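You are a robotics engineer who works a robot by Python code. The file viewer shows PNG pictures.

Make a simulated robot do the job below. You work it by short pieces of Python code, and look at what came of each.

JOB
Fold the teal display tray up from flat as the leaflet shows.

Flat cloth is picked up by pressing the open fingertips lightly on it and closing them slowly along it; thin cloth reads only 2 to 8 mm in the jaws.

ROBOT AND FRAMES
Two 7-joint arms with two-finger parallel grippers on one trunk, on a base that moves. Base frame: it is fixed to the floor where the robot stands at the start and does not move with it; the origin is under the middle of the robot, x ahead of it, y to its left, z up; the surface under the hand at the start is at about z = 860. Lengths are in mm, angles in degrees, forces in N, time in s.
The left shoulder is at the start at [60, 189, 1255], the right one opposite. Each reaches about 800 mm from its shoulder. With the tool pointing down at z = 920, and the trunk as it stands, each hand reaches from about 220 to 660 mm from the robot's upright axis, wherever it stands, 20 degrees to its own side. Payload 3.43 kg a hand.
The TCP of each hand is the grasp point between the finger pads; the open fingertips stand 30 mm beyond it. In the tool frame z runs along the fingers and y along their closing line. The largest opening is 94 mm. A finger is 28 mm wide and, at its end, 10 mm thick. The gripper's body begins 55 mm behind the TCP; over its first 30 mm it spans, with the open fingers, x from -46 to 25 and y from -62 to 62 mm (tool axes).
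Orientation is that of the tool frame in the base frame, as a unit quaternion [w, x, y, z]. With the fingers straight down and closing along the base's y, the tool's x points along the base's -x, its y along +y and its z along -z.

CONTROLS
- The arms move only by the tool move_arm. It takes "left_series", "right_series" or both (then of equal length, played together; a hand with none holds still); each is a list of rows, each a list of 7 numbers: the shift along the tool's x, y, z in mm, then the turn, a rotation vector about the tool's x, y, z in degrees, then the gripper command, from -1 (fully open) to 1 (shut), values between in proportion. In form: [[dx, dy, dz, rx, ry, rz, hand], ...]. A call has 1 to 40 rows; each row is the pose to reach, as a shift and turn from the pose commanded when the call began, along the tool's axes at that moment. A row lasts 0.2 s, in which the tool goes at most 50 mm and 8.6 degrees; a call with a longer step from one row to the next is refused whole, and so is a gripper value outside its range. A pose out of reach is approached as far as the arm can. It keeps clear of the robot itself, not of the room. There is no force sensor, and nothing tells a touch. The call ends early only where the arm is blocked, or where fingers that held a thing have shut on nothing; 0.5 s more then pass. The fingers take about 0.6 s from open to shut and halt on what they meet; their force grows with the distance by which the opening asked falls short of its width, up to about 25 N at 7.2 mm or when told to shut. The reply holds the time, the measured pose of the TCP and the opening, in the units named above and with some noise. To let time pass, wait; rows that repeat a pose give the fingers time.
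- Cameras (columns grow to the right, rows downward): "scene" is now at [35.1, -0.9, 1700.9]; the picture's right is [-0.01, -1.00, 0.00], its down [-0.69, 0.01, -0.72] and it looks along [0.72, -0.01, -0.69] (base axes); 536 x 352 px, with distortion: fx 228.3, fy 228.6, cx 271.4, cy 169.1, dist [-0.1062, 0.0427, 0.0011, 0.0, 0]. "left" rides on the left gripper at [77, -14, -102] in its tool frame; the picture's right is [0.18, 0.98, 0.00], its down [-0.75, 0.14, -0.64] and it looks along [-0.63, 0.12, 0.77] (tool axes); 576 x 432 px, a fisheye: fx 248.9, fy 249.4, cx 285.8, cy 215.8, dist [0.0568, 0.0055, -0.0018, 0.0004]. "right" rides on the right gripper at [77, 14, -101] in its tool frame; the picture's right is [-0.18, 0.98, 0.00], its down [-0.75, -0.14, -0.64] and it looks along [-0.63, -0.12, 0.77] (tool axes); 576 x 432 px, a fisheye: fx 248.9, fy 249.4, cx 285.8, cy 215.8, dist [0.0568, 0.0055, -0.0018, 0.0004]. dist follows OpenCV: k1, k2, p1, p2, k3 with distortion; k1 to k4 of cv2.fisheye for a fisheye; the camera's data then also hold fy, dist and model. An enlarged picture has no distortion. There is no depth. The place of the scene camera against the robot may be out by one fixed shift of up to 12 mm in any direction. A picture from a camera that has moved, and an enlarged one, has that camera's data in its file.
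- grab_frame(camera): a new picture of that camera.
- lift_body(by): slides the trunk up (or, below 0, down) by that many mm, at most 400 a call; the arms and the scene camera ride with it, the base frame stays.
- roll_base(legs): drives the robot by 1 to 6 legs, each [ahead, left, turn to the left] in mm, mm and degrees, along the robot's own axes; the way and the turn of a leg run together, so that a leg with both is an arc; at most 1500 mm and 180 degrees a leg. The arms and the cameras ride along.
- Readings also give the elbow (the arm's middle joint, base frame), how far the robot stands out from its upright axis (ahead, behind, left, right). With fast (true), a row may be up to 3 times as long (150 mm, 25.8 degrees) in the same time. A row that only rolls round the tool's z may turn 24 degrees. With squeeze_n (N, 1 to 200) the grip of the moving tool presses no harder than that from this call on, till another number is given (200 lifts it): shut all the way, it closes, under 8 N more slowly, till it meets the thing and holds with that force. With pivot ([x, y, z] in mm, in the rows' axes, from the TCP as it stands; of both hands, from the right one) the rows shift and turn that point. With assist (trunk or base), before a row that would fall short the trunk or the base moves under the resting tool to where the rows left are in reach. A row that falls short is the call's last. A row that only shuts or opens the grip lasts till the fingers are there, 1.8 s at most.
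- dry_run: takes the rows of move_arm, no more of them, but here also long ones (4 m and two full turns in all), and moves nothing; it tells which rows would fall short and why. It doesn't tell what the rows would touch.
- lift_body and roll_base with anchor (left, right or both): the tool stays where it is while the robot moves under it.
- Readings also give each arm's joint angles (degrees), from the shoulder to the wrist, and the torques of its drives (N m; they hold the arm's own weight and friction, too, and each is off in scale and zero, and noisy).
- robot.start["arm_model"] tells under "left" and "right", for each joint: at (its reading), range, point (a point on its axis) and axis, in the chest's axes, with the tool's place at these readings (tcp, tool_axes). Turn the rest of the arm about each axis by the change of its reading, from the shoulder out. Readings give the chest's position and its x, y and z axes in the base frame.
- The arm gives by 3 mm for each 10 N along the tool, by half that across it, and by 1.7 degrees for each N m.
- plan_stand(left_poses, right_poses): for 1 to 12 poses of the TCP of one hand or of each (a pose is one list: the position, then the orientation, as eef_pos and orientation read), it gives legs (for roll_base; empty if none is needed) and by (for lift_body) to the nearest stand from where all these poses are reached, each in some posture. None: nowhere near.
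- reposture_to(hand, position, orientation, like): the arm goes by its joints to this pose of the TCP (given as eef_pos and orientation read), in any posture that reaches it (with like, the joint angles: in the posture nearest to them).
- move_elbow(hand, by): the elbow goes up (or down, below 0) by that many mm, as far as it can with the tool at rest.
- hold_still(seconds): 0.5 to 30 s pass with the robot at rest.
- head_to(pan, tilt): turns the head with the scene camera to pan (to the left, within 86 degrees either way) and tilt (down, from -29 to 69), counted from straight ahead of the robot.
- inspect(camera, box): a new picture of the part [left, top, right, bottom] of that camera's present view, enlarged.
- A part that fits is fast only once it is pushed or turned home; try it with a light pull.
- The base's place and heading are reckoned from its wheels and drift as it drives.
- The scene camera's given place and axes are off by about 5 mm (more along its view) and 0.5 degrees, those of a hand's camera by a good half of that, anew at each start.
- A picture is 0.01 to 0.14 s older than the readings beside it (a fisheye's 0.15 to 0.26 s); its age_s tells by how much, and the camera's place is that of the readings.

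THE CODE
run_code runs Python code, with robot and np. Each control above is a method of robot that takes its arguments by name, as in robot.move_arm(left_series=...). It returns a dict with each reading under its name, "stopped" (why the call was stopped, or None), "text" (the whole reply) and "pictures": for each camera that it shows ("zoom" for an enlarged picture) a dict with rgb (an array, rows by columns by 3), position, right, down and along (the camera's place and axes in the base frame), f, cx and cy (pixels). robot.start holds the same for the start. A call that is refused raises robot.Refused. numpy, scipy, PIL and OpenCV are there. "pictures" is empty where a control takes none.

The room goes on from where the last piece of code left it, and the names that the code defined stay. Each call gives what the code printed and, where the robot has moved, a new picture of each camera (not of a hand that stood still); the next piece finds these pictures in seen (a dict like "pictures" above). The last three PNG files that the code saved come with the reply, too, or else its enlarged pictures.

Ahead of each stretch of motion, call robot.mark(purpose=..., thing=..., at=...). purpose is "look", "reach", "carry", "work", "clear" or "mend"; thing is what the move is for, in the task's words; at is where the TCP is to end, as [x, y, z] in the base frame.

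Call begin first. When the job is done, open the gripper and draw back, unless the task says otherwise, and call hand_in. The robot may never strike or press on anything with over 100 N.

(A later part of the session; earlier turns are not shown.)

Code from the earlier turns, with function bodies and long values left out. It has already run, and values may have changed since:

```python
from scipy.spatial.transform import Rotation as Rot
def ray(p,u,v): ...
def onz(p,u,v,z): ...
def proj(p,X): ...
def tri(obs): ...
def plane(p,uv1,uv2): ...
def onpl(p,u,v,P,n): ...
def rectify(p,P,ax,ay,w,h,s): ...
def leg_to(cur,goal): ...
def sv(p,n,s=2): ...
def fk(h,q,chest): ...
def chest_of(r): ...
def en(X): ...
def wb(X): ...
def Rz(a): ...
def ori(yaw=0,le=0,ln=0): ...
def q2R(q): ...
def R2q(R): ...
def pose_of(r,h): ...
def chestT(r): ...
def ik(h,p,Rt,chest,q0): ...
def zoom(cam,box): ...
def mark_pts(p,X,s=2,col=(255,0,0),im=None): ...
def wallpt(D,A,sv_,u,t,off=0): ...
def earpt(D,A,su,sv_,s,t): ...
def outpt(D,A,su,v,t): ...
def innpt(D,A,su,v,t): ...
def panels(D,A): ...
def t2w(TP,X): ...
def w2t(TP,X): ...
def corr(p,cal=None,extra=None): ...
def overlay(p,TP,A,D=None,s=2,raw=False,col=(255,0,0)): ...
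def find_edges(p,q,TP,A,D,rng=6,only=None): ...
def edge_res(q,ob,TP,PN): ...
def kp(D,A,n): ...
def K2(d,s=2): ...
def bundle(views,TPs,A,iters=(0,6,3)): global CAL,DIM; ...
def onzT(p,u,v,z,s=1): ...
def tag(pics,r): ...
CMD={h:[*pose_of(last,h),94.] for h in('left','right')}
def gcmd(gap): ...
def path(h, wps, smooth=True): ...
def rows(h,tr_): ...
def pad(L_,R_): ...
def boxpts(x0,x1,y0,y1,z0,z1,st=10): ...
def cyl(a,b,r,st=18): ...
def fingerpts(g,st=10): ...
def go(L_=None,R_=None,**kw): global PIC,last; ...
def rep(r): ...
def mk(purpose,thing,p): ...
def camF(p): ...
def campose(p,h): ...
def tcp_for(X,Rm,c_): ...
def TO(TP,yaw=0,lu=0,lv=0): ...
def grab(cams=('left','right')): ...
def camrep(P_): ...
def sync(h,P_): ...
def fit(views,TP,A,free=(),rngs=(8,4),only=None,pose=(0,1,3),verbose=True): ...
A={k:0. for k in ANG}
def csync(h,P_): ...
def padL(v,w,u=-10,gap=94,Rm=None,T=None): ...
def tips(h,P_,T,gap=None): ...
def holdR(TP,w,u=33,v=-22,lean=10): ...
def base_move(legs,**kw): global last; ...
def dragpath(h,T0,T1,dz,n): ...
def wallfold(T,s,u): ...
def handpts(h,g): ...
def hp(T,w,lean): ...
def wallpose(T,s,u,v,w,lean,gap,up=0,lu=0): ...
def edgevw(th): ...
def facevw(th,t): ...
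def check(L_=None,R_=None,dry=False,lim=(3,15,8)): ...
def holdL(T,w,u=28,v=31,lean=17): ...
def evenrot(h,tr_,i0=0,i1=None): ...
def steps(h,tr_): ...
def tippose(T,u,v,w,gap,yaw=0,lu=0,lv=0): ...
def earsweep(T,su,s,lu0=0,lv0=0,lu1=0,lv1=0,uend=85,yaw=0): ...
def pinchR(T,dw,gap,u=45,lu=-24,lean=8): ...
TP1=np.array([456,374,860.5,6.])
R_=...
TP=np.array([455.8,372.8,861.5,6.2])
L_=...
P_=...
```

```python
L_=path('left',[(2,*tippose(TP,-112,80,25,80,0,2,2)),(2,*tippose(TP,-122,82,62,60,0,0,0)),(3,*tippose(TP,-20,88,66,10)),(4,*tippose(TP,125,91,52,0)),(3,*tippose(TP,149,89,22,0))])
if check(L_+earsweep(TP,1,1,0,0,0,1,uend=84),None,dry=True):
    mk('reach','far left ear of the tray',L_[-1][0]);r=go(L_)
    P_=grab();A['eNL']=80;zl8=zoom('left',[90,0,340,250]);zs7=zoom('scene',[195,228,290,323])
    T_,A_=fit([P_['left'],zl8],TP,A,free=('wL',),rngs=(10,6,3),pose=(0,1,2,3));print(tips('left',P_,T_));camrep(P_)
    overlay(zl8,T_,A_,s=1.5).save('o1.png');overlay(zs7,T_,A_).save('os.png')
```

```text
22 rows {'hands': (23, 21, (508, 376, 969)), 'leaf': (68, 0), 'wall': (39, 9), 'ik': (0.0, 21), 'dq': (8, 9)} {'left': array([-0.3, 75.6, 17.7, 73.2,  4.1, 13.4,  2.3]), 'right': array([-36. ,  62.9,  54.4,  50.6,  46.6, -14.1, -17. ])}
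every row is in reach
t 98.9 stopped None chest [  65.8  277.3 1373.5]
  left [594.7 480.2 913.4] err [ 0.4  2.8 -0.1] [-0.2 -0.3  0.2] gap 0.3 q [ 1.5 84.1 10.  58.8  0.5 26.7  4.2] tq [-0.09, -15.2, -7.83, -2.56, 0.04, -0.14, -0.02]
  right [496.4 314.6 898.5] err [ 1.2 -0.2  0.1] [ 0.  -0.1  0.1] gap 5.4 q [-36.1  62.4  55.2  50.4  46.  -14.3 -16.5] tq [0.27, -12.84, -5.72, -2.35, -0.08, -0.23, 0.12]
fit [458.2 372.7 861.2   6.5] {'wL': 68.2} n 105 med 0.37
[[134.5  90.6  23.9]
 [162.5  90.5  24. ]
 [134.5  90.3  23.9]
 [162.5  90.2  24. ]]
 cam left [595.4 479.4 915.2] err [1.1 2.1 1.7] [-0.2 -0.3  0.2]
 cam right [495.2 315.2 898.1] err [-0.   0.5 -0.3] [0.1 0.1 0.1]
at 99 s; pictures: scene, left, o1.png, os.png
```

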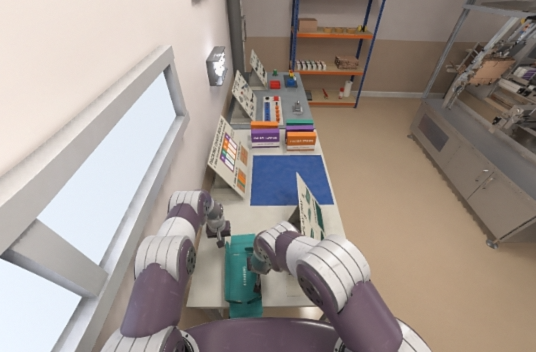

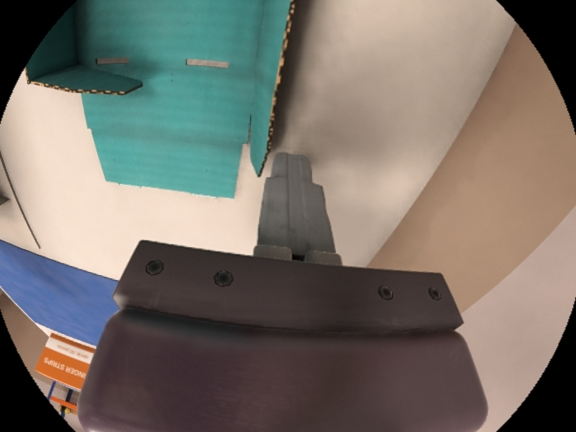

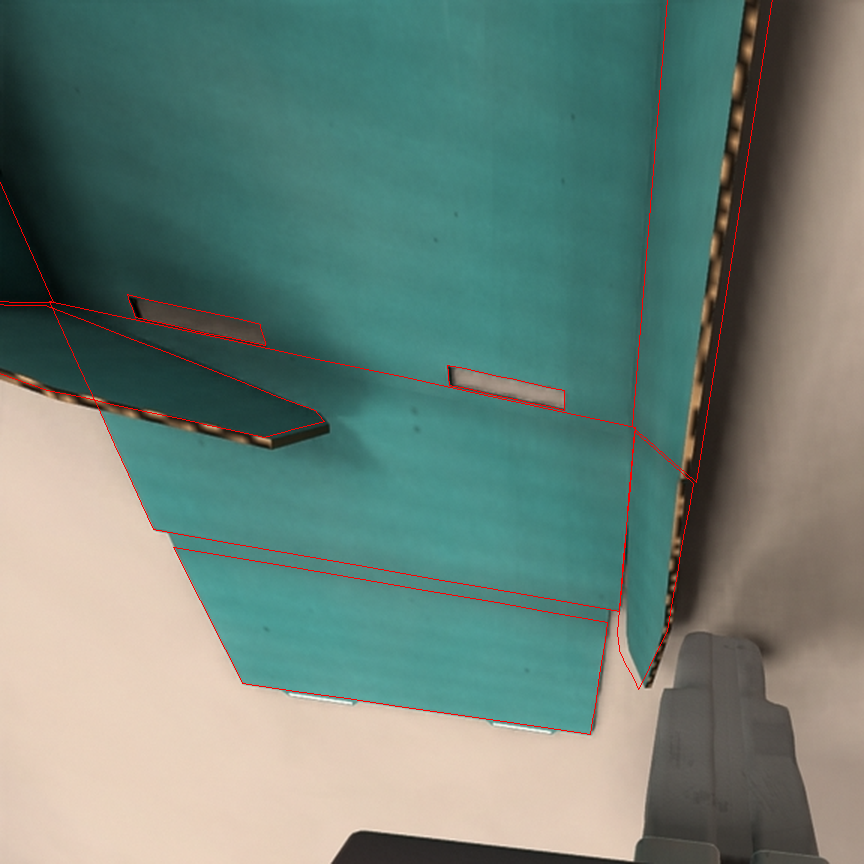

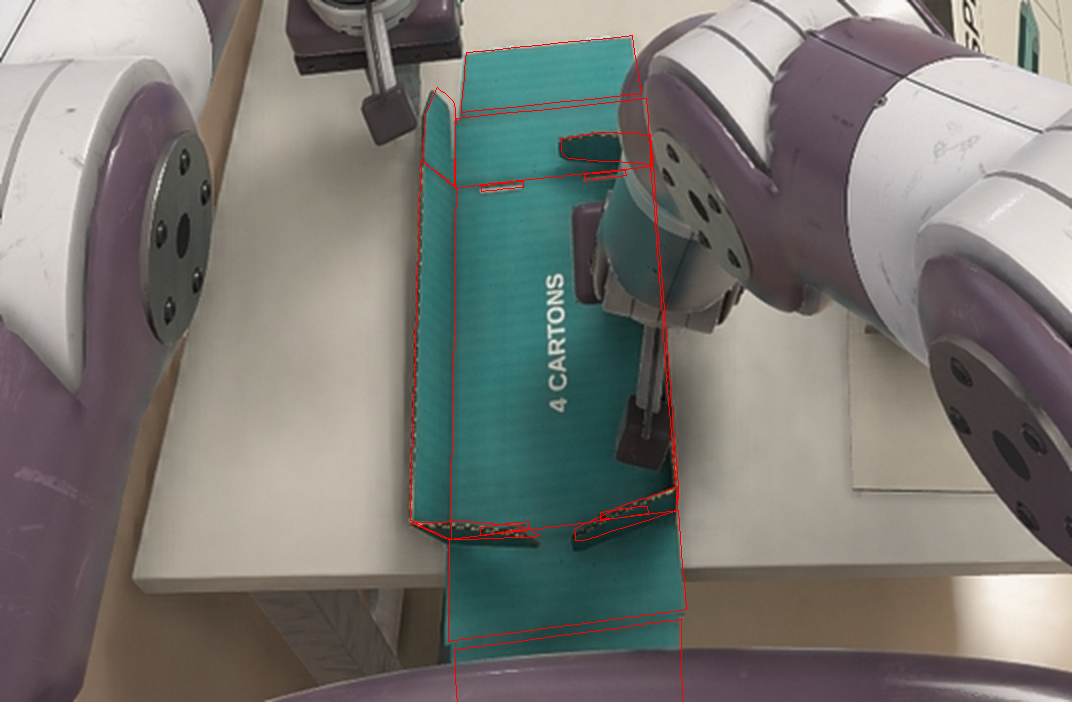

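```python
sync('left',P_);TP=np.array([458,372.9,861.,6.4])
L_=[tippose(TP,u,v,w,g,0,0,lv) for u,v,w,g,lv in[(149,82,21,12,0),(147,78,20,36,1),(141,76,20,58,2),(130,72,20,68,3),(116,67,20,66,4),(104,60,20,52,6),(95,54,20,36,7),(88,50,20,26,8)]]
if check(L_,None,dry=True):
    mk('work','far left ear of the tray',L_[-1][0]);r=go(L_)
    P_=grab();A.update(eFL=138,wL=89);zl8=zoom('left',[130,20,380,260])
    T_,A_=fit([P_['left'],zl8],TP,A,free=(),rngs=(8,4,3),pose=(0,1,3));print(tips('left',P_,T_))
    overlay(zl8,T_,A_,s=1.5).save('o1.png')
```

```text
8 rows {'hands': (14, 7, (508, 376, 969)), 'leaf': (68, 0), 'wall': (41, 0), 'ik': (0.0, 7), 'dq': (8, 5)} {'left': array([ -0.4,  74. ,  22.6,  67.7,  28.6,  16.7, -21. ]), 'right': array([-36. ,  62.8,  54.5,  50.6,  46.5, -14.1, -16.9])}
every row is in reach
t 101.0 stopped None chest [  65.3  277.1 1373.4]
  left [537.4 437.8 908.8] err [-2.1  1.3 -1.9] [0.6 0.2 0.1] gap 25.8 q [ -0.6  74.4  21.9  68.9  28.5  15.8 -20.7] tq [-0.23, -12.72, -6.31, -1.41, 0.09, 0.13, -0.01]
  right [496.1 314.3 898.5] err [ 0.9 -0.4  0.1] [-0.1  0.   0.4] gap 5.5 q [-36.   62.4  55.2  50.4  45.8 -14.1 -16.6] tq [0.37, -13.06, -6.49, -2.48, -0.01, -0.32, 0.15]
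fit [455.9 372.9 861.    6.7] {} n 70 med 0.47
[[ 74.6  63.4  16. ]
 [102.6  63.3  15.9]
 [ 74.5  37.9  19.4]
 [102.5  37.7  19.4]]
at 101 s; pictures: scene, left, o1.png
```

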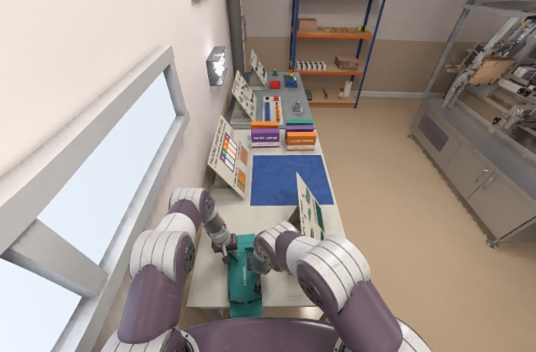

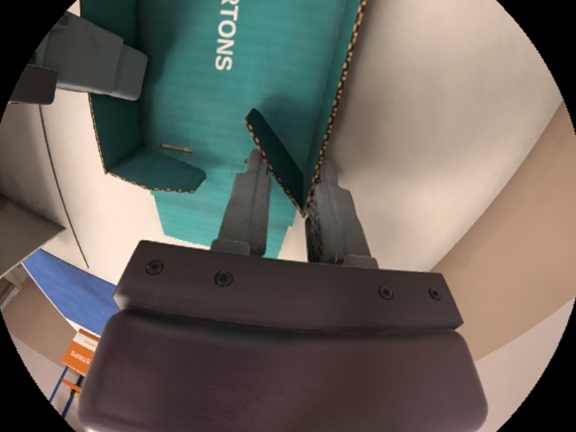

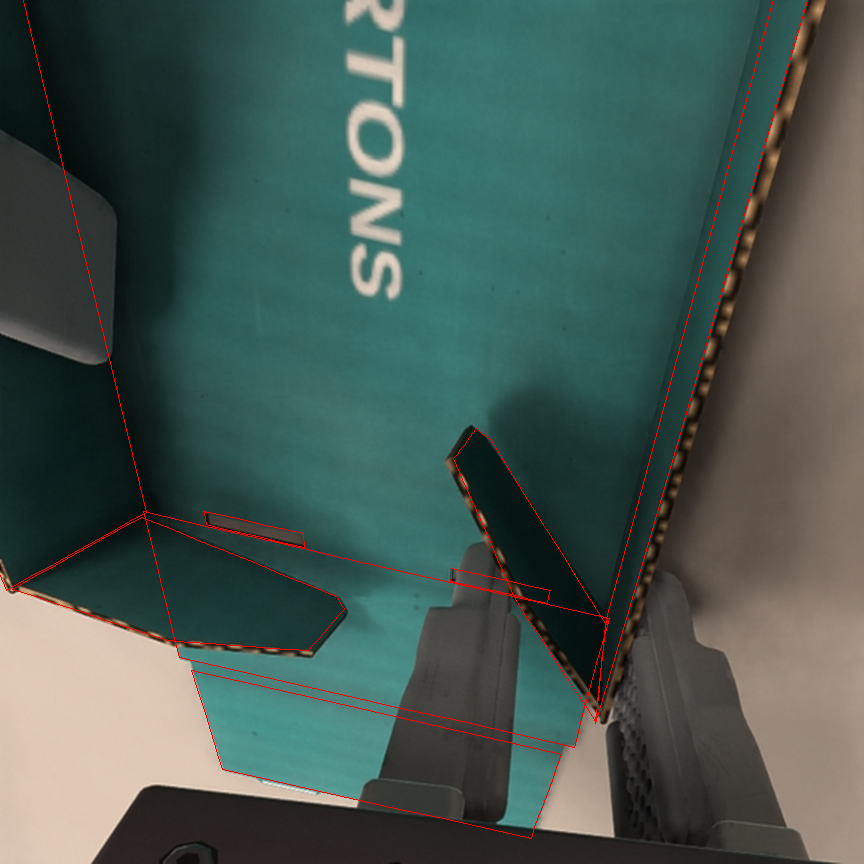

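```python
last=robot.hold_still(seconds=2.7)
TP=np.array([456.8,373.2,861.,6.4])
pR=w2t(TP,CMD['right'][0]);RR=Rz(TP[3]).T@CMD['right'][1]
def carryR(T,beta=0,dz=0):
    Rb=Rot.from_euler('y',beta,degrees=True).as_matrix();piv=np.array([98,0,0.])
    return t2w(T,piv+Rb@(pR-piv))+[0,0,dz],Rz(T[3])@Rb@RR,0.
TPb=np.array([402,370,861.,6.])
L_=evenrot('left',path('left',[(2,*tippose(TP,108,62,22,56,0,0,7)),(2,*tippose(TP,126,68,62,64,-4,0,6)),(10,*tippose(TPb,205,68,62,94,-86,0,5))]),4)
ss=np.array([.05,.16,.31,.48,.65,.81,.94,1])
R_=[tuple(CMD['right'])]*5+[carryR(TP+(TPb-TP)*s,46*s,1.0*min(1,4*s)) for s in ss]
print(steps('left',L_),steps('right',R_))
if check(L_,R_,dry=True):
    mk('work','far end wall of the tray',R_[-1][0]);r=go(L_,R_)
    P_=grab();sv(zoom('left',[0,20,330,260]),'zl',1.6);sv(zoom('scene',[195,228,290,323]),'zs')
```

```text
(np.float64(23.191658334508574), np.float64(8.240316510927661)) (np.float64(7.74191638012164), np.float64(7.820295187507174))
14 rows {'hands': (16, 11, (558, 382, 1015)), 'leaf': (68, 0), 'wall': (28, 13), 'ik': (0.8, 13), 'dq': (74, 8)} {'left': array([  1.3,  75.3,  15.6,  60.1,  10.2,  29. , -90.6]), 'right': array([-27.4,  96.9, -12.3,  62.8,  11.9,  53. ,  14.3])}
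right hand would fall short: row 9, 10, 11, 12, 13, 14 (row 9: the arm can't take that pose from this posture; short by 6.0 mm and 7.0 degrees; another posture of the arm reaches the last pose; with assist the robot looks for a place from which the rows are in reach)
at 104 s; pictures: scene
```

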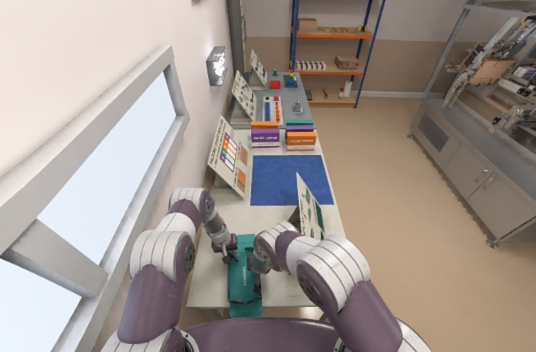

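```python
def variant(eb,beta,nd,eb2=None,yaw=6.,nb=370):
    Tb=np.array([eb,nb,861.,yaw]);Tc=np.array([eb2 or eb,nb,861.,yaw])
    sd=(1-np.cos(np.linspace(0,np.pi,nd+1)[1:]))/2
    return [carryR(TP+(Tb-TP)*s) for s in sd]+[carryR(Tb+(Tc-Tb)*s,beta*s,min(1,4*s)) for s in ss]+[carryR(Tb+(Tc-Tb)*s,beta*s,min(1,4*s)) for s in list(ss[::-1][1:])+[0]]
for args in [(402,44,4),(390,44,4),(402,44,4,380),(390,44,4,365),(420,44,4,380),(402,44,4,380,14.),(402,44,4,380,-2.)]:
    t=variant(*args);print(args,robot.dry_run(left_series=rows('left',[L_[3]]+[L_[-1]]*(len(t)-1)),right_series=rows('right',t))['text'][:230])
```

```text
(402, 44, 4) every row is in reach
(390, 44, 4) every row is in reach
(402, 44, 4, 380) every row is in reach
(390, 44, 4, 365) every row is in reach
(420, 44, 4, 380) every row is in reach
(402, 44, 4, 380, 14.0) every row is in reach
(402, 44, 4, 380, -2.0) every row is in reach
at 104 s; pictures: scene
```

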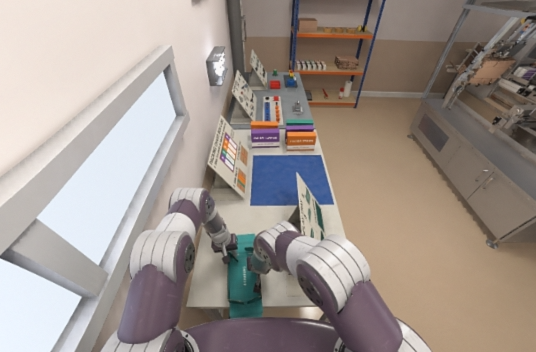

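```python
TPb=np.array([398,370,861.,6.])
full=variant(408,44,4,398)
R_=[tuple(CMD['right'])]*3+full[:12]
L_=evenrot('left',path('left',[(2,*tippose(TP,108,62,22,56,0,0,7)),(2,*tippose(TP,126,68,62,64,-4,0,6)),(11,*tippose(TPb,200,72,66,94,-88,0,4))]),4)
print(steps('left',L_),steps('right',R_))
if check(L_,R_+full[12:],dry=True):
    mk('work','far end wall of the tray',R_[-1][0]);r=go(L_,R_)
    P_=grab();sv(zoom('left',[0,20,330,260]),'zl',1.6);sv(zoom('scene',[195,228,290,323]),'zs')
```

```text
(np.float64(23.127300452555815), np.float64(7.67434461148936)) (np.float64(17.441227155438657), np.float64(7.480000000000004))
23 rows {'hands': (24, 0, (508, 376, 969)), 'leaf': (60, 21), 'wall': (27, 14), 'ik': (0.0, 22), 'dq': (53, 10)} {'left': array([  1.3,  72.7,  16.9,  63.3,   8.7,  27. , -91.4]), 'right': array([-40.9,  50.4,  93. ,  16. , -92.1,  12.2, 125.9])}
every row is in reach
t 108.7 stopped None chest [  67.7  278.4 1378.7]
  left [588.6 463.6 954.3] err [-0.6 -1.  -2.6] [ 0.2  0.2 -0.1] gap 91.7 q [  1.3  72.6  19.4  61.2   8.4  26.8 -91.2] tq [0.39, -14.16, -8.42, -3.01, 0.0, 0.03, 0.0]
  right [480.8 315.5 934.2] err [ 0.5 -0.4 -0.8] [ 0.1 -0.1  0. ] gap 5.5 q [-28.1  97.5 -16.8  70.6  12.4  47.1  13.7] tq [-0.07, -16.36, -7.77, -2.42, 0.02, 0.31, 0.07]
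at 109 s; pictures: scene, right, left, zl.png, zs.png
```

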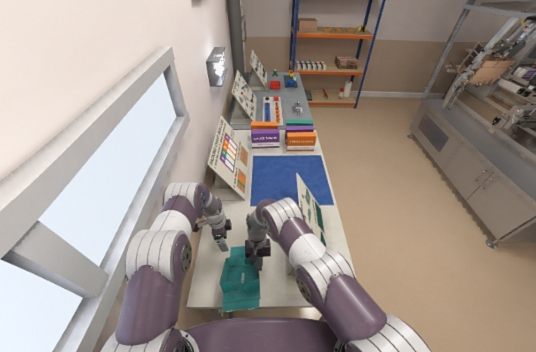

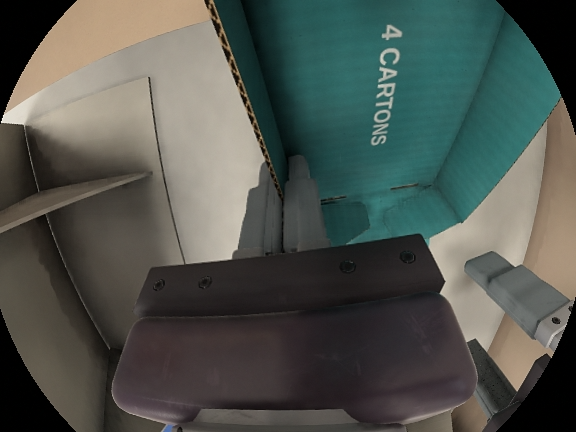

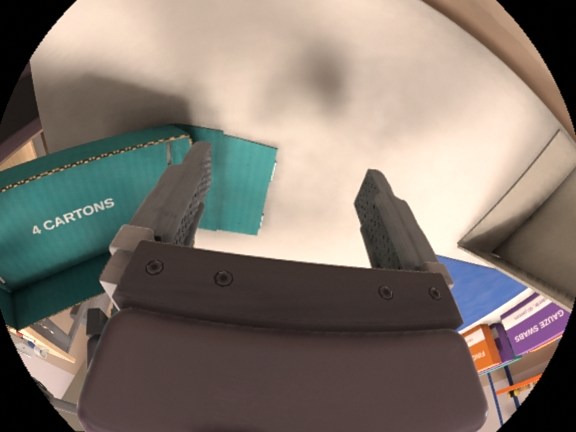

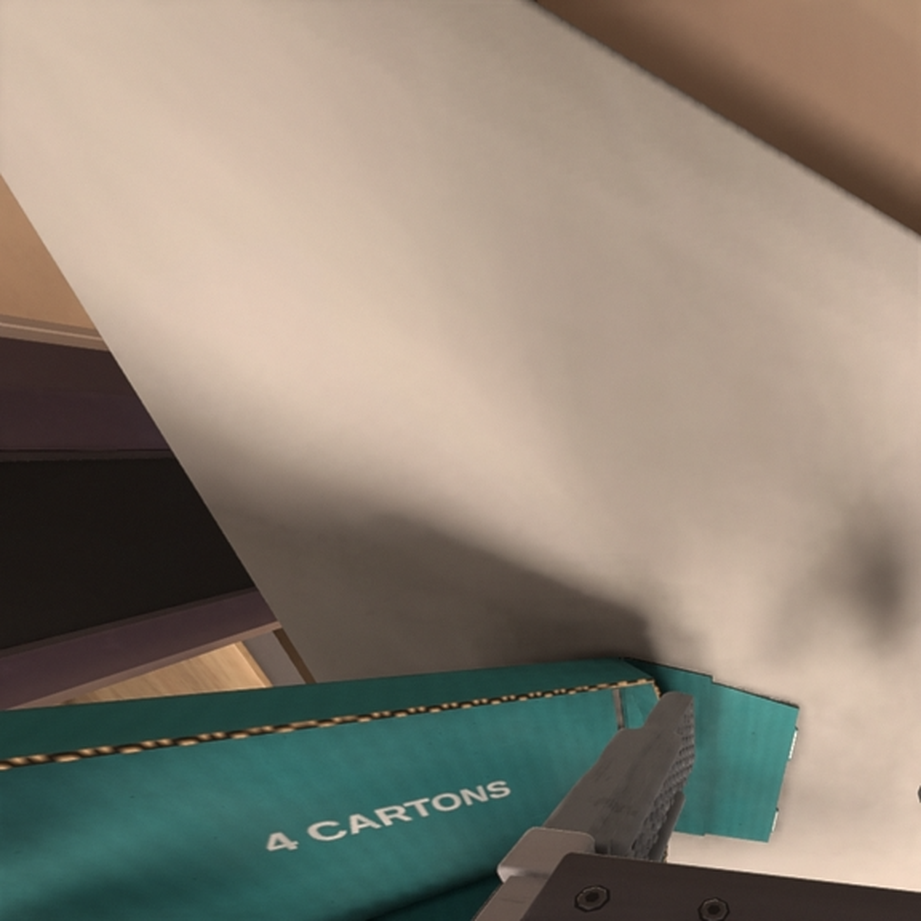

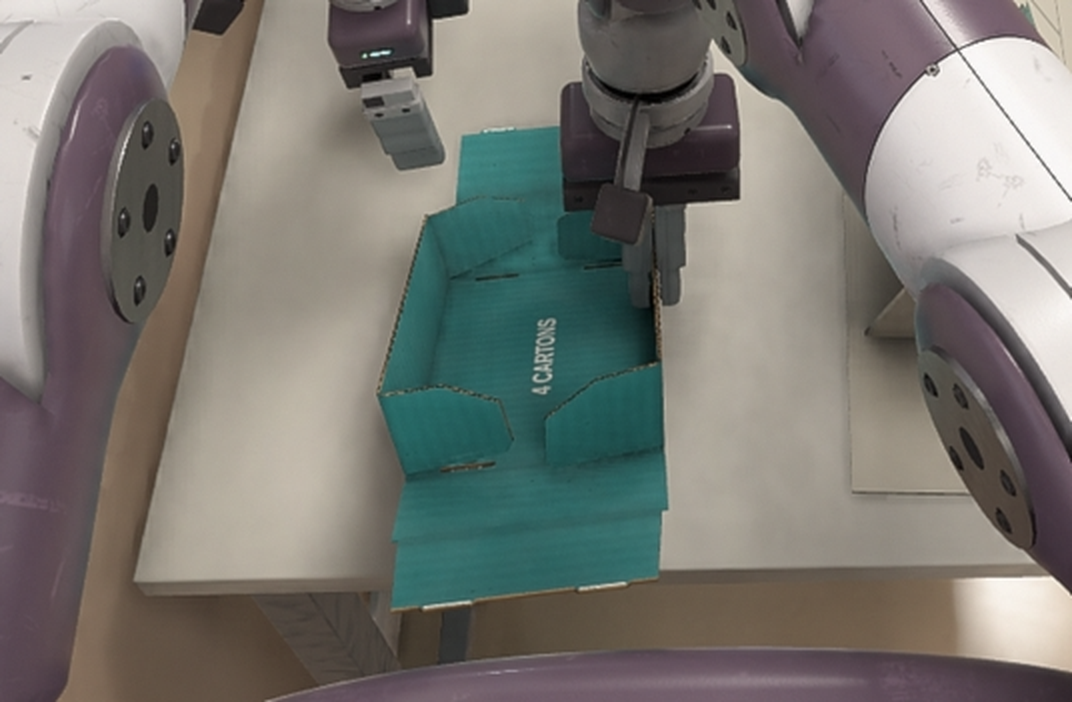

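```python
last=robot.hold_still(seconds=1.8)
R_=[carryR(TPb,44*s,min(1,4*s)) for s in[.94,.81,.65,.48,.31,.16,.06,.01]]
L_=path('left',[(4,*tippose(TPb,214,52,50,0,-90,0,3)),(5,*tippose(TPb,215,8,9,0,-90,0,0))])
if check(L_,R_,dry=True):
    mk('reach','far end wall of the tray',L_[-1][0]);r=go(L_,R_)
    P_=grab();A.update(eFL=80,wL=75,oF=22,iF=2);zl8=zoom('left',[60,50,320,260]);zs7=zoom('scene',[195,228,290,323])
    T_,A_=fit([P_['left'],zl8,zs7],TPb,A,free=('oF','iF','wL'),rngs=(12,8,4,3),pose=(0,1,3));print(tips('left',P_,T_));camrep(P_)
    overlay(zl8,T_,A_,s=1.5).save('o1.png');overlay(zs7,T_,A_).save('os.png')
```

```text
9 rows {'hands': (2, 8, (385, 371, 1308)), 'leaf': (76, 5), 'wall': (31, 0), 'ik': (0.0, 8), 'dq': (19, 4)} {'left': array([ -8.1,  91.8,  10.1,  43.1,  -0.1,  35. , -76.1]), 'right': array([-41.9,  89.6,  -4.6, 104.7,  23.5, -32.3,  14.6])}
every row is in reach
at 110 s; pictures: scene
```

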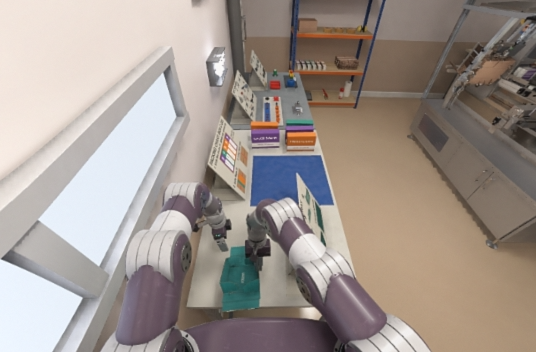

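```python
L_=path('left',[(4,*tippose(TPb,214,58,50,0,-90,0,3)),(5,*tippose(TPb,215,26,9,0,-90,0,3))])
if check(L_,R_,dry=True,lim=(0,15,8)):
    mk('reach','far end wall of the tray',L_[-1][0]);r=go(L_,R_)
    P_=grab();A.update(eFL=80,wL=75,oF=22,iF=2);zl8=zoom('left',[60,50,320,260]);zs7=zoom('scene',[195,228,290,323])
    T_,A_=fit([P_['left'],zl8,zs7],TPb,A,free=('oF','iF','wL'),rngs=(12,8,4,3),pose=(0,1,3));print(tips('left',P_,T_));camrep(P_)
    overlay(zl8,T_,A_,s=1.5).save('o1.png');overlay(zs7,T_,A_).save('os.png')
```

```text
9 rows {'hands': (19, 8, (385, 371, 1308)), 'leaf': (76, 5), 'wall': (30, 0), 'ik': (0.0, 8), 'dq': (19, 4)} {'left': array([ -4.6,  90. ,  11.7,  45.1,   5.4,  32.7, -84.2]), 'right': array([-41.9,  89.6,  -4.6, 104.7,  23.5, -32.3,  14.6])}
every row is in reach
t 112.8 stopped None chest [  68.2  277.1 1375.7]
  left [609.  420.9 898.2] err [ 0.1  1.  -1.8] [0.2 0.1 0.1] gap 0.0 q [ -4.4  90.2   9.1  48.7   5.4  31.6 -84.5] tq [0.42, -15.5, -7.99, -2.83, 0.08, -0.13, -0.03]
  right [436.6 311.8 899.2] err [0.4 0.4 0.3] [-0.2  0.5 -0.2] gap 5.5 q [-42.   85.3   1.9 101.8  24.  -31.2  14.2] tq [-0.53, -12.59, -5.16, -0.44, -0.01, -0.32, 0.0]
fit [400.7 370.9 861.    5.7] {'oF': 24.1, 'iF': -3.0, 'wL': 77.5} n 82 med 0.43
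[[211.2  41.7   7.1]
 [211.4  13.8   8.6]
 [211.2  41.7   7.1]
 [211.4  13.8   8.6]]
 cam left [608.1 421.  898.8] err [-0.8  1.1 -1.1] [0.1 0.1 0. ]
 cam right [436.7 310.2 898.2] err [ 0.4 -1.1 -0.7] [-0.1  0.7 -0.2]
at 113 s; pictures: scene, right, left, o1.png, os.png
```

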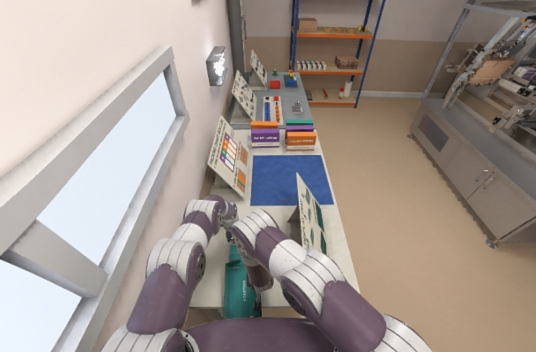

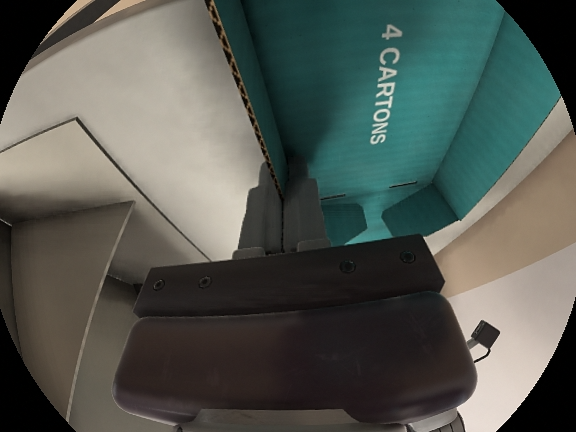

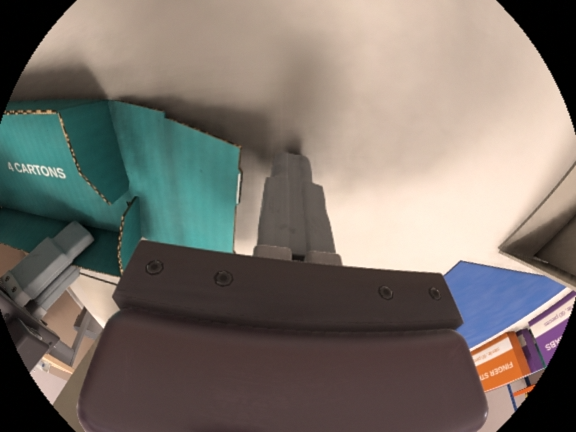

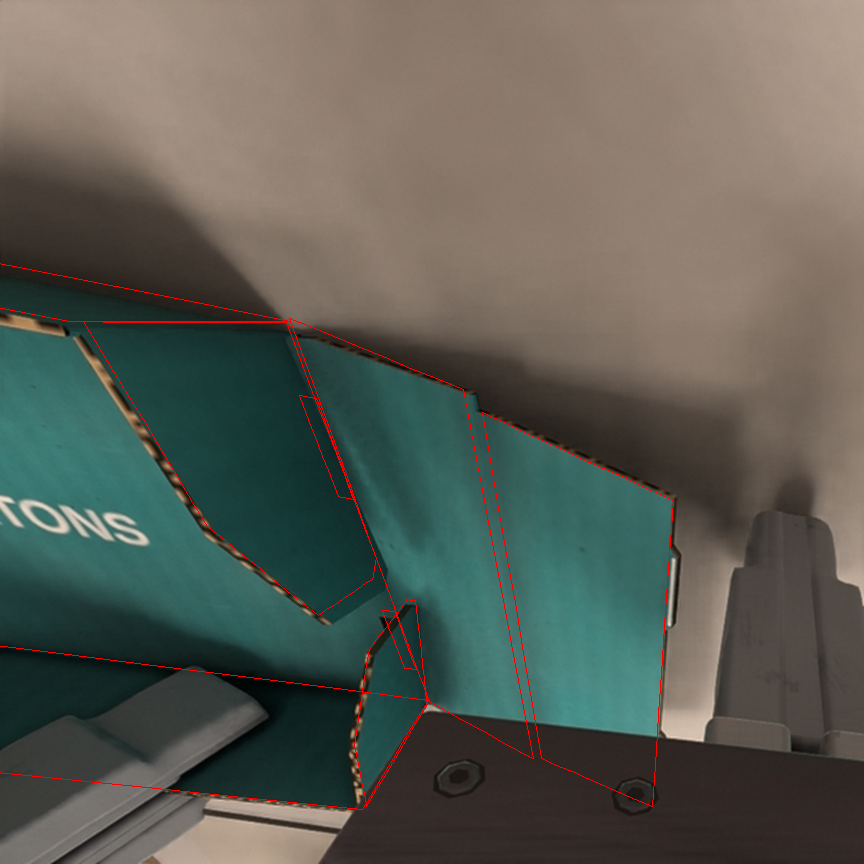

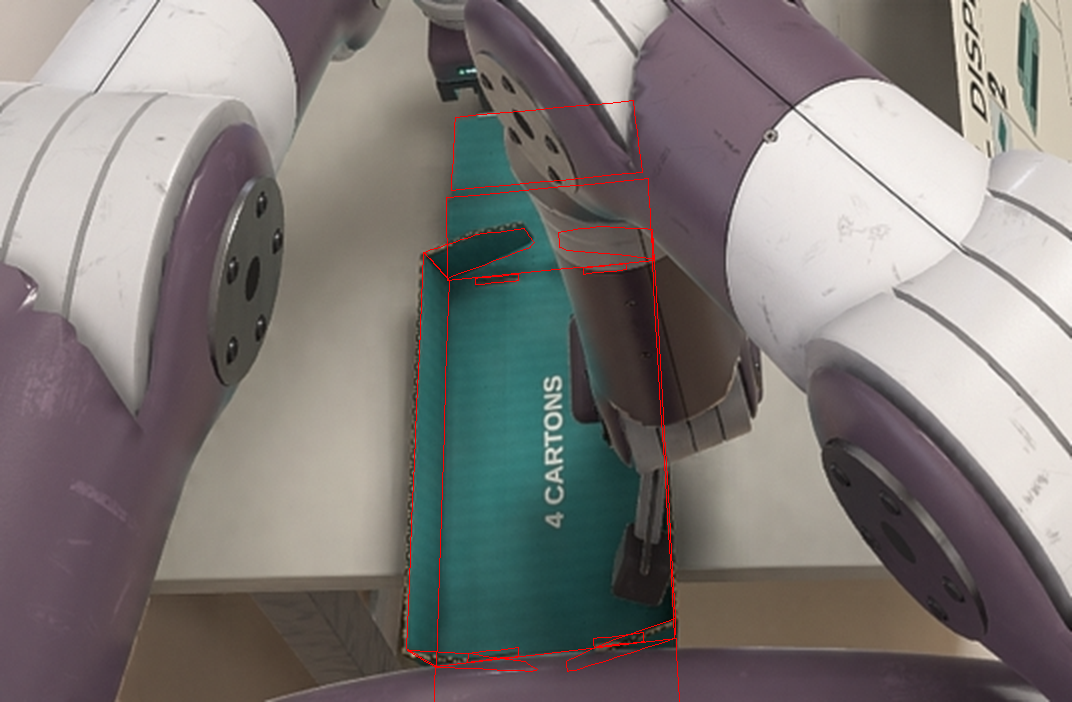

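```python
sync('left',P_);TP=np.array([400.3,370.6,861.,5.8])
L_=[tippose(TP,u,26,w,0,-90,lu,lv) for u,w,lu,lv in[(203,7,0,3),(198,15,1,3),(190,24,3,3),(178,30,5,4),(163,30,7,4),(148,26,9,5),(134,20,10,5),(122,16,10,5),(114,14,10,5)]]
if check(L_,None,dry=True):
    mk('work','far end wall of the tray',L_[-1][0]);r=go(L_)
    P_=grab();A.update(eFL=88,eFR=88,oF=88,iF=10);zl8=zoom('left',[120,40,360,260]);zr8=zoom('right',[300,130,500,260])
    T_,A_=fit([P_['left'],zl8,P_['right']],TP,A,free=('oF','iF','wL'),rngs=(8,4,3),pose=(0,1,3));print(tips('left',P_,T_));camrep(P_)
    overlay(zl8,T_,A_,s=1.5).save('o1.png');overlay(zr8,T_,A_,s=1.5).save('o2.png')
```

```text
9 rows {'hands': (18, 8, (450, 372, 969)), 'leaf': (77, 0), 'wall': (43, 0), 'ik': (0.0, 8), 'dq': (3, 7)} {'left': array([ -4.8,  78.8,  18.4,  64.9,  14.5,  27.6, -93.1]), 'right': array([-42.2,  85.7,   2. , 101.5,  24. , -31.9,  14.4])}
every row is in reach
t 115.1 stopped None chest [  65.3  278.5 1374. ]
  left [513.5 409.6 902.5] err [-2.5 -1.5 -1.9] [ 0.2 -0.1 -0.2] gap 0.0 q [ -4.9  78.3  19.1  64.9  14.2  27.3 -93. ] tq [-0.41, -12.32, -6.17, -1.09, 0.07, 0.85, 0.03]
  right [434.2 312.1 899.1] err [-2.1  0.8  0.2] [-0.   0.3  0.6] gap 5.5 q [-42.   85.4   2.1 102.   23.2 -31.8  14.5] tq [0.29, -14.91, -6.73, -1.52, 0.32, -1.04, 0.3]
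fit [395.  369.3 861.    6.6] {'oF': 88.0, 'iF': 10.0, 'wL': 76.7} n 39 med 0.4
[[118.7  38.7  11.6]
 [118.4  10.7  13.9]
 [118.7  38.7  11.6]
 [118.4  10.7  13.9]]
 cam left [514.7 410.5 903.2] err [-1.3 -0.6 -1.2] [ 0.3 -0.1 -0.3]
 cam right [434.9 310.8 899.6] err [-1.4 -0.5  0.7] [0.  0.3 0.5]
at 115 s; pictures: scene, left, o1.png, o2.png
```

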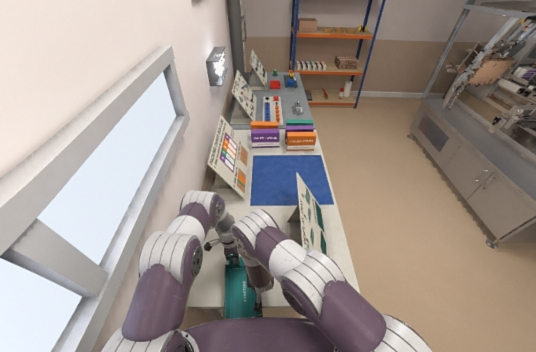

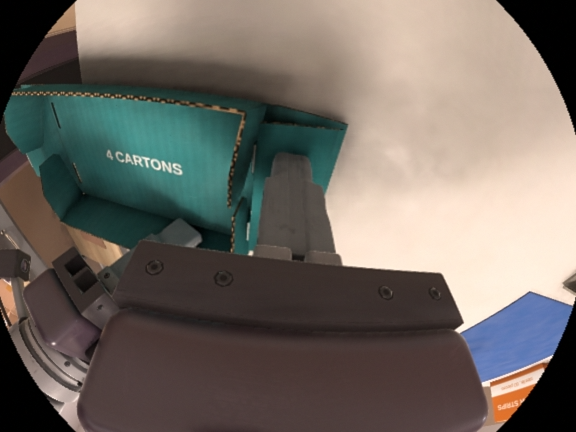

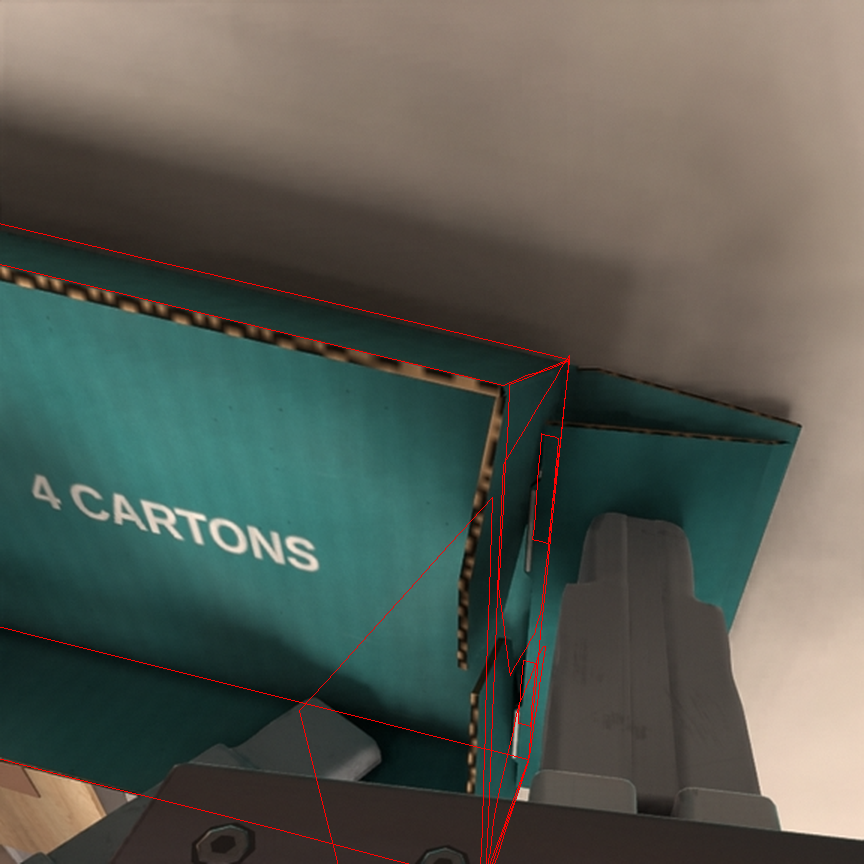

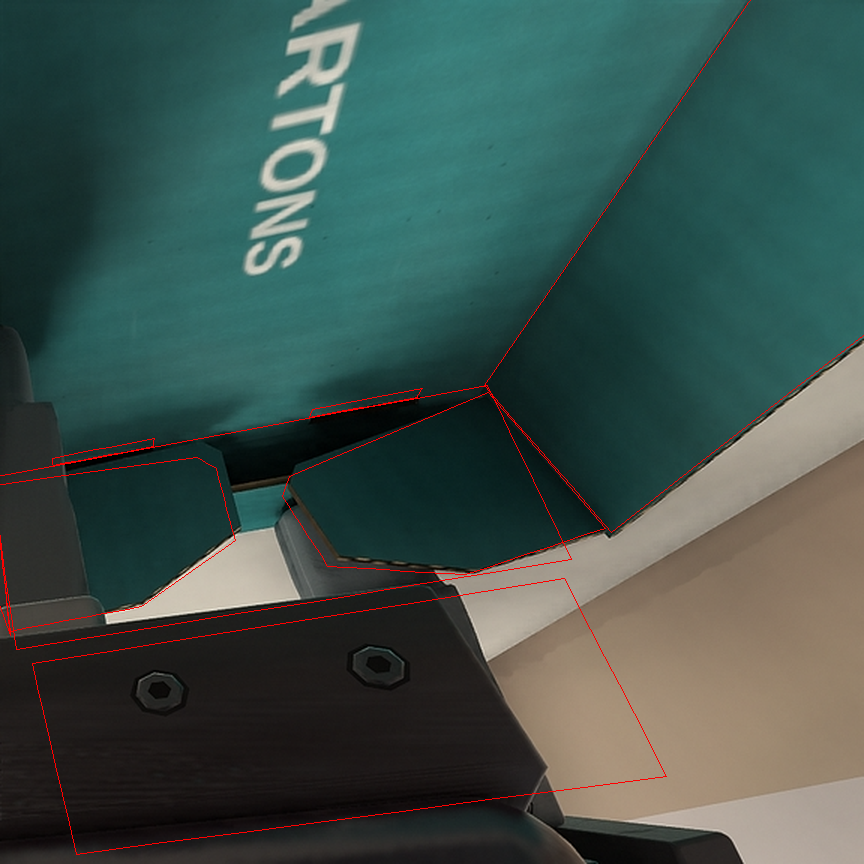

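```python
TP=np.array([398.5,370.3,861.,6.])
L_=[tippose(TP,u,22,w,0,-90,lu,4) for u,w,lu in[(126,26,10),(143,35,10),(162,34,9),(176,24,8),(178,12,8)]]
if check(L_,None,dry=True):
    mk('mend','far end wall of the tray',L_[-1][0]);r=go(L_)
    P_=grab();A.update(eFL=82,eFR=80,oF=18,iF=80);zl8=zoom('left',[100,40,340,260]);zr8=zoom('right',[300,130,500,260])
    T_,A_=fit([P_['left'],zl8,P_['right']],TP,A,free=('wL',),rngs=(8,4,3),pose=(0,1,3));print(tips('left',P_,T_));camrep(P_)
    overlay(zl8,T_,A_,s=2).save('o1.png');overlay(zr8,T_,A_,s=1.5).save('o2.png')
```

```text
5 rows {'hands': (22, 4, (383, 369, 1309)), 'leaf': (77, 0), 'wall': (42, 0), 'ik': (0.0, 4), 'dq': (5, 3)} {'left': array([ -4.7,  89.6,   9.2,  49.4,   8.4,  39.3, -86.5]), 'right': array([-41.7,  85.5,   1.9, 101.7,  23.7, -31.7,  14.1])}
every row is in reach
t 116.5 stopped None chest [  66.4  277.9 1376.9]
  left [573.7 412.4 899.1] err [-3.4 -0.9 -3.5] [-0.2  0.   0. ] gap 0.0 q [ -4.5  88.9  10.4  50.2   9.   37.9 -87.3] tq [-0.17, -15.33, -7.83, -2.48, 0.14, 0.11, -0.06]
  right [434.6 310.5 898.5] err [-1.7 -0.8 -0.4] [ 0.   0.2 -0.1] gap 5.4 q [-42.1  85.4   2.1 101.8  23.5 -31.8  14.7] tq [-0.12, -13.56, -6.12, -0.89, 0.14, -0.49, 0.02]
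fit [401.5 371.1 861.    6.8] {'wL': 82.3} n 48 med 0.54
[[172.3  32.2   8.5]
 [172.    4.2  10.5]
 [172.3  32.2   8.5]
 [172.    4.2  10.5]]
 cam left [574.3 412.3 900.1] err [-2.9 -1.  -2.5] [-0.2 -0.  -0. ]
 cam right [436.3 310.2 899.1] err [-0.  -1.1  0.2] [ 0.1  0.3 -0. ]
at 117 s; pictures: scene, left, o1.png, o2.png
```

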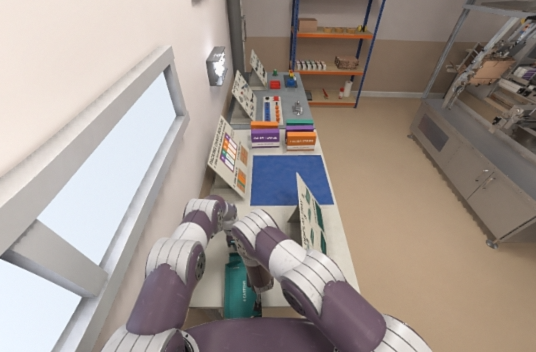

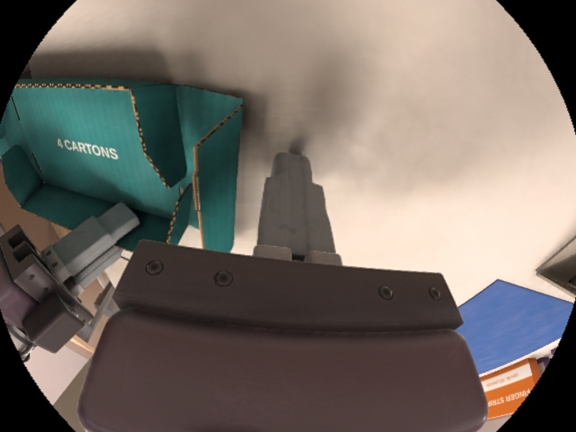

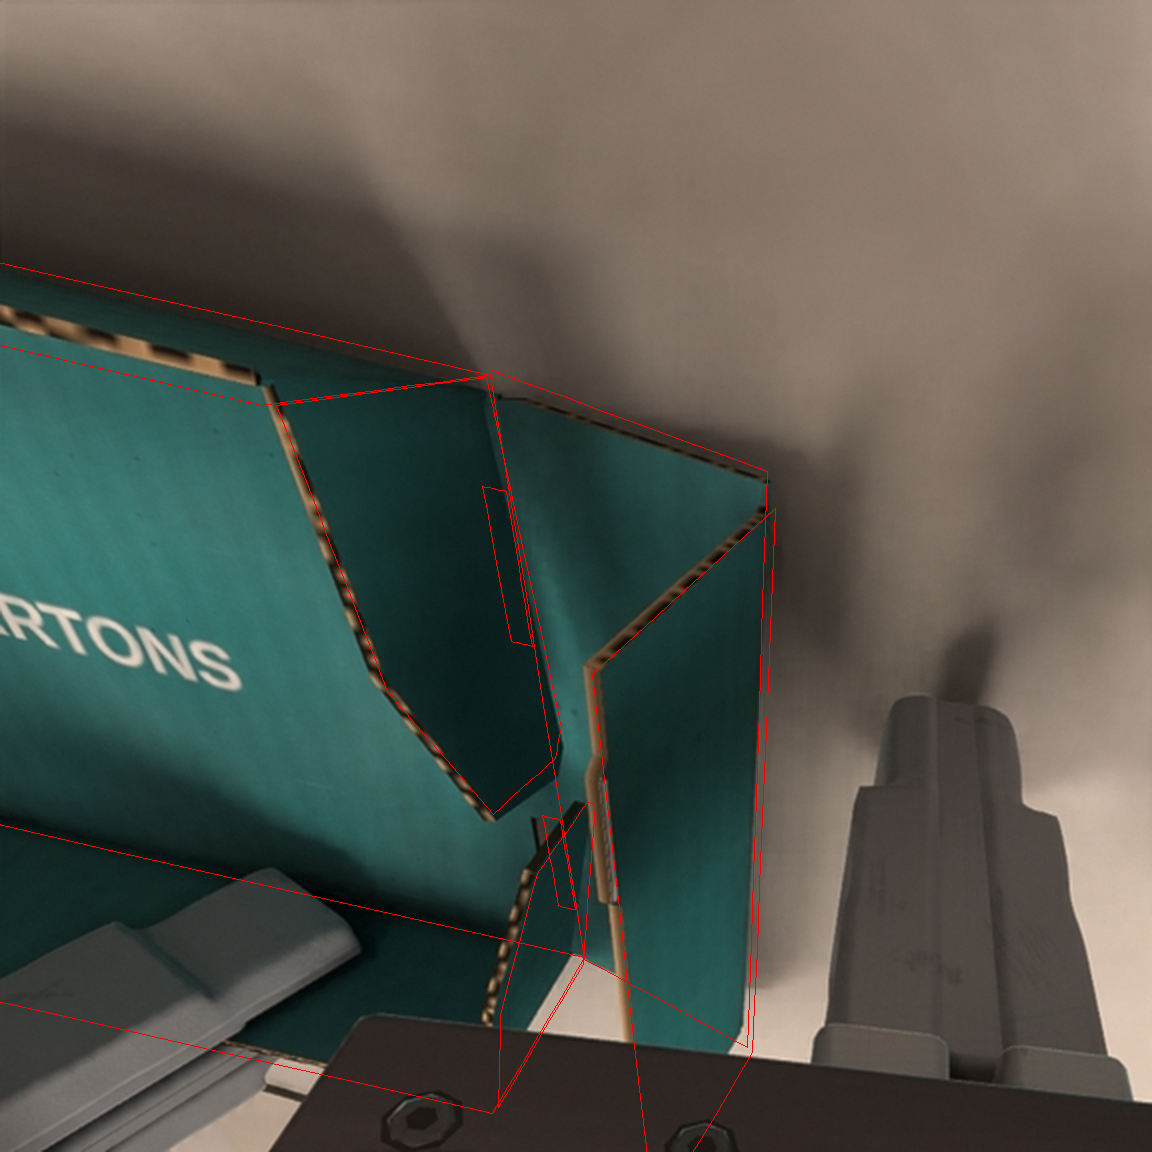

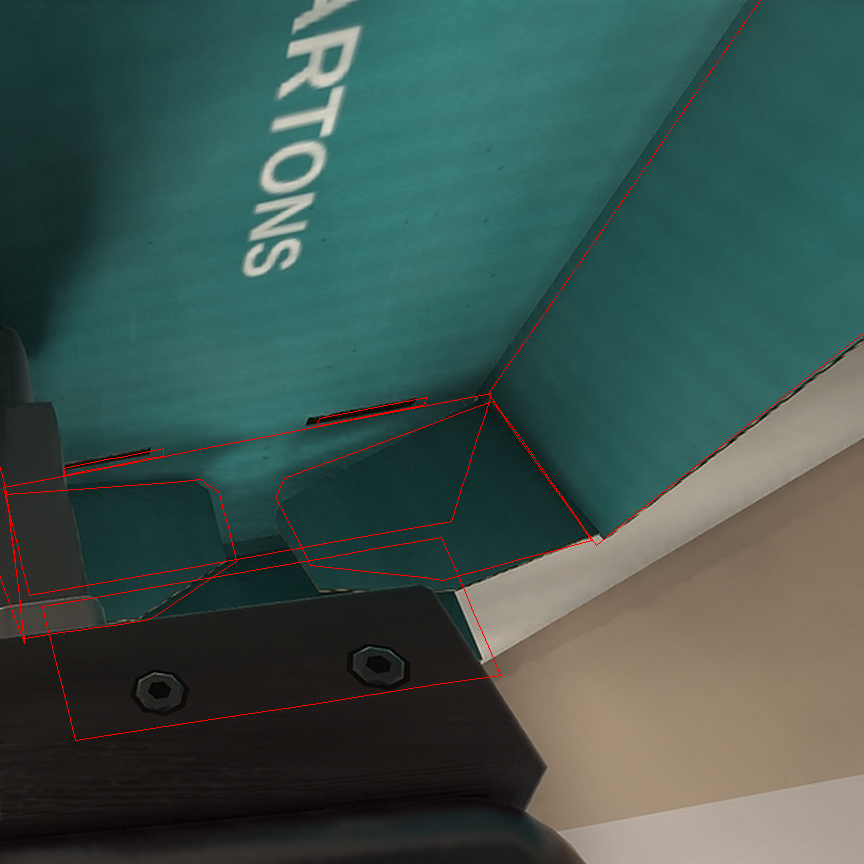

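```python
sync('left',P_);TP=np.array([400.3,369,861.3,5.9])
def endpose(T,su,x,v,w,lean,gap,c):
    # tool point c (c[1]>0: towards the tray's outside) at distance x inside the end crease
    yaw=-90*su;Rm=TO(T,yaw,su*lean,0) if np.isscalar(lean) else TO(T,yaw,su*lean[0],lean[1])
    return tcp_for(t2w(T,[su*(100.2-x),v,w]),Rm,c),Rm,gap
def ridge(th,r=46.5): return -r*np.cos(np.radians(th)),r*np.sin(np.radians(th))-0.75
L_=[endpose(TP,1,-50,20,14.5,(14,2),0,[0,-10,19])]+[endpose(TP,1,ridge(th)[0]+dx,20,ridge(th)[1],(ln,2),0,[0,-10,zc]) for th,dx,ln,zc in[(19,0,16,19),(26,1.5,16,19),(35,2,16,18),(46,1.5,16,18),(57,1,15,18)]]
if check(L_,None,dry=True):
    mk('work','far end wall of the tray',L_[-1][0]);r=go(L_)
    P_=grab();A.update(eFL=82,eFR=85,oF=56,iF=80,wL=76);zl8=zoom('left',[100,40,340,260]);zr8=zoom('right',[300,130,500,260])
    print(tips('left',P_,TP));camrep(P_)
    overlay(zl8,TP,A,s=2).save('o1.png');overlay(zr8,TP,A,s=1.5).save('o2.png')
```

```text
6 rows {'hands': (10, 0, (386, 372, 1294)), 'leaf': (77, 0), 'wall': (42, 0), 'ik': (0.0, 5), 'dq': (10, 0)} {'left': array([ -6.5,  85.2,  11.8,  55.5,   7.5,  42. , -84.1]), 'right': array([-41.9,  86. ,   2. , 101.2,  23.8, -31.8,  14.2])}
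every row is in reach
t 118.1 stopped None chest [  65.8  277.9 1376.9]
  left [540.9 404.5 917.1] err [4.6 0.8 2.8] [ 0.2 -0.4 -0. ] gap 0.0 q [ -6.4  84.1  12.2  55.9   7.1  41.9 -83.8] tq [-1.1, -11.92, -5.68, -0.92, 0.21, 1.42, -0.01]
  right [434.3 309.9 898.5] err [-2.  -1.4 -0.4] [-0.1  0.3  0.2] gap 5.5 q [-42.1  85.4   2.2 102.   23.4 -32.   14.7] tq [0.51, -15.4, -6.81, -1.37, 0.13, -0.95, 0.19]
[[134.5  33.7  26.4]
 [134.7   5.7  27.3]
 [134.5  33.7  26.4]
 [134.7   5.7  27.3]]
 cam left [539.7 404.1 917.1] err [3.4 0.4 2.8] [ 0.2 -0.2  0.1]
 cam right [435.1 310.2 897.7] err [-1.2 -1.1 -1.2] [0.1 0.3 0.2]
at 118 s; pictures: scene, left, o1.png, o2.png
```

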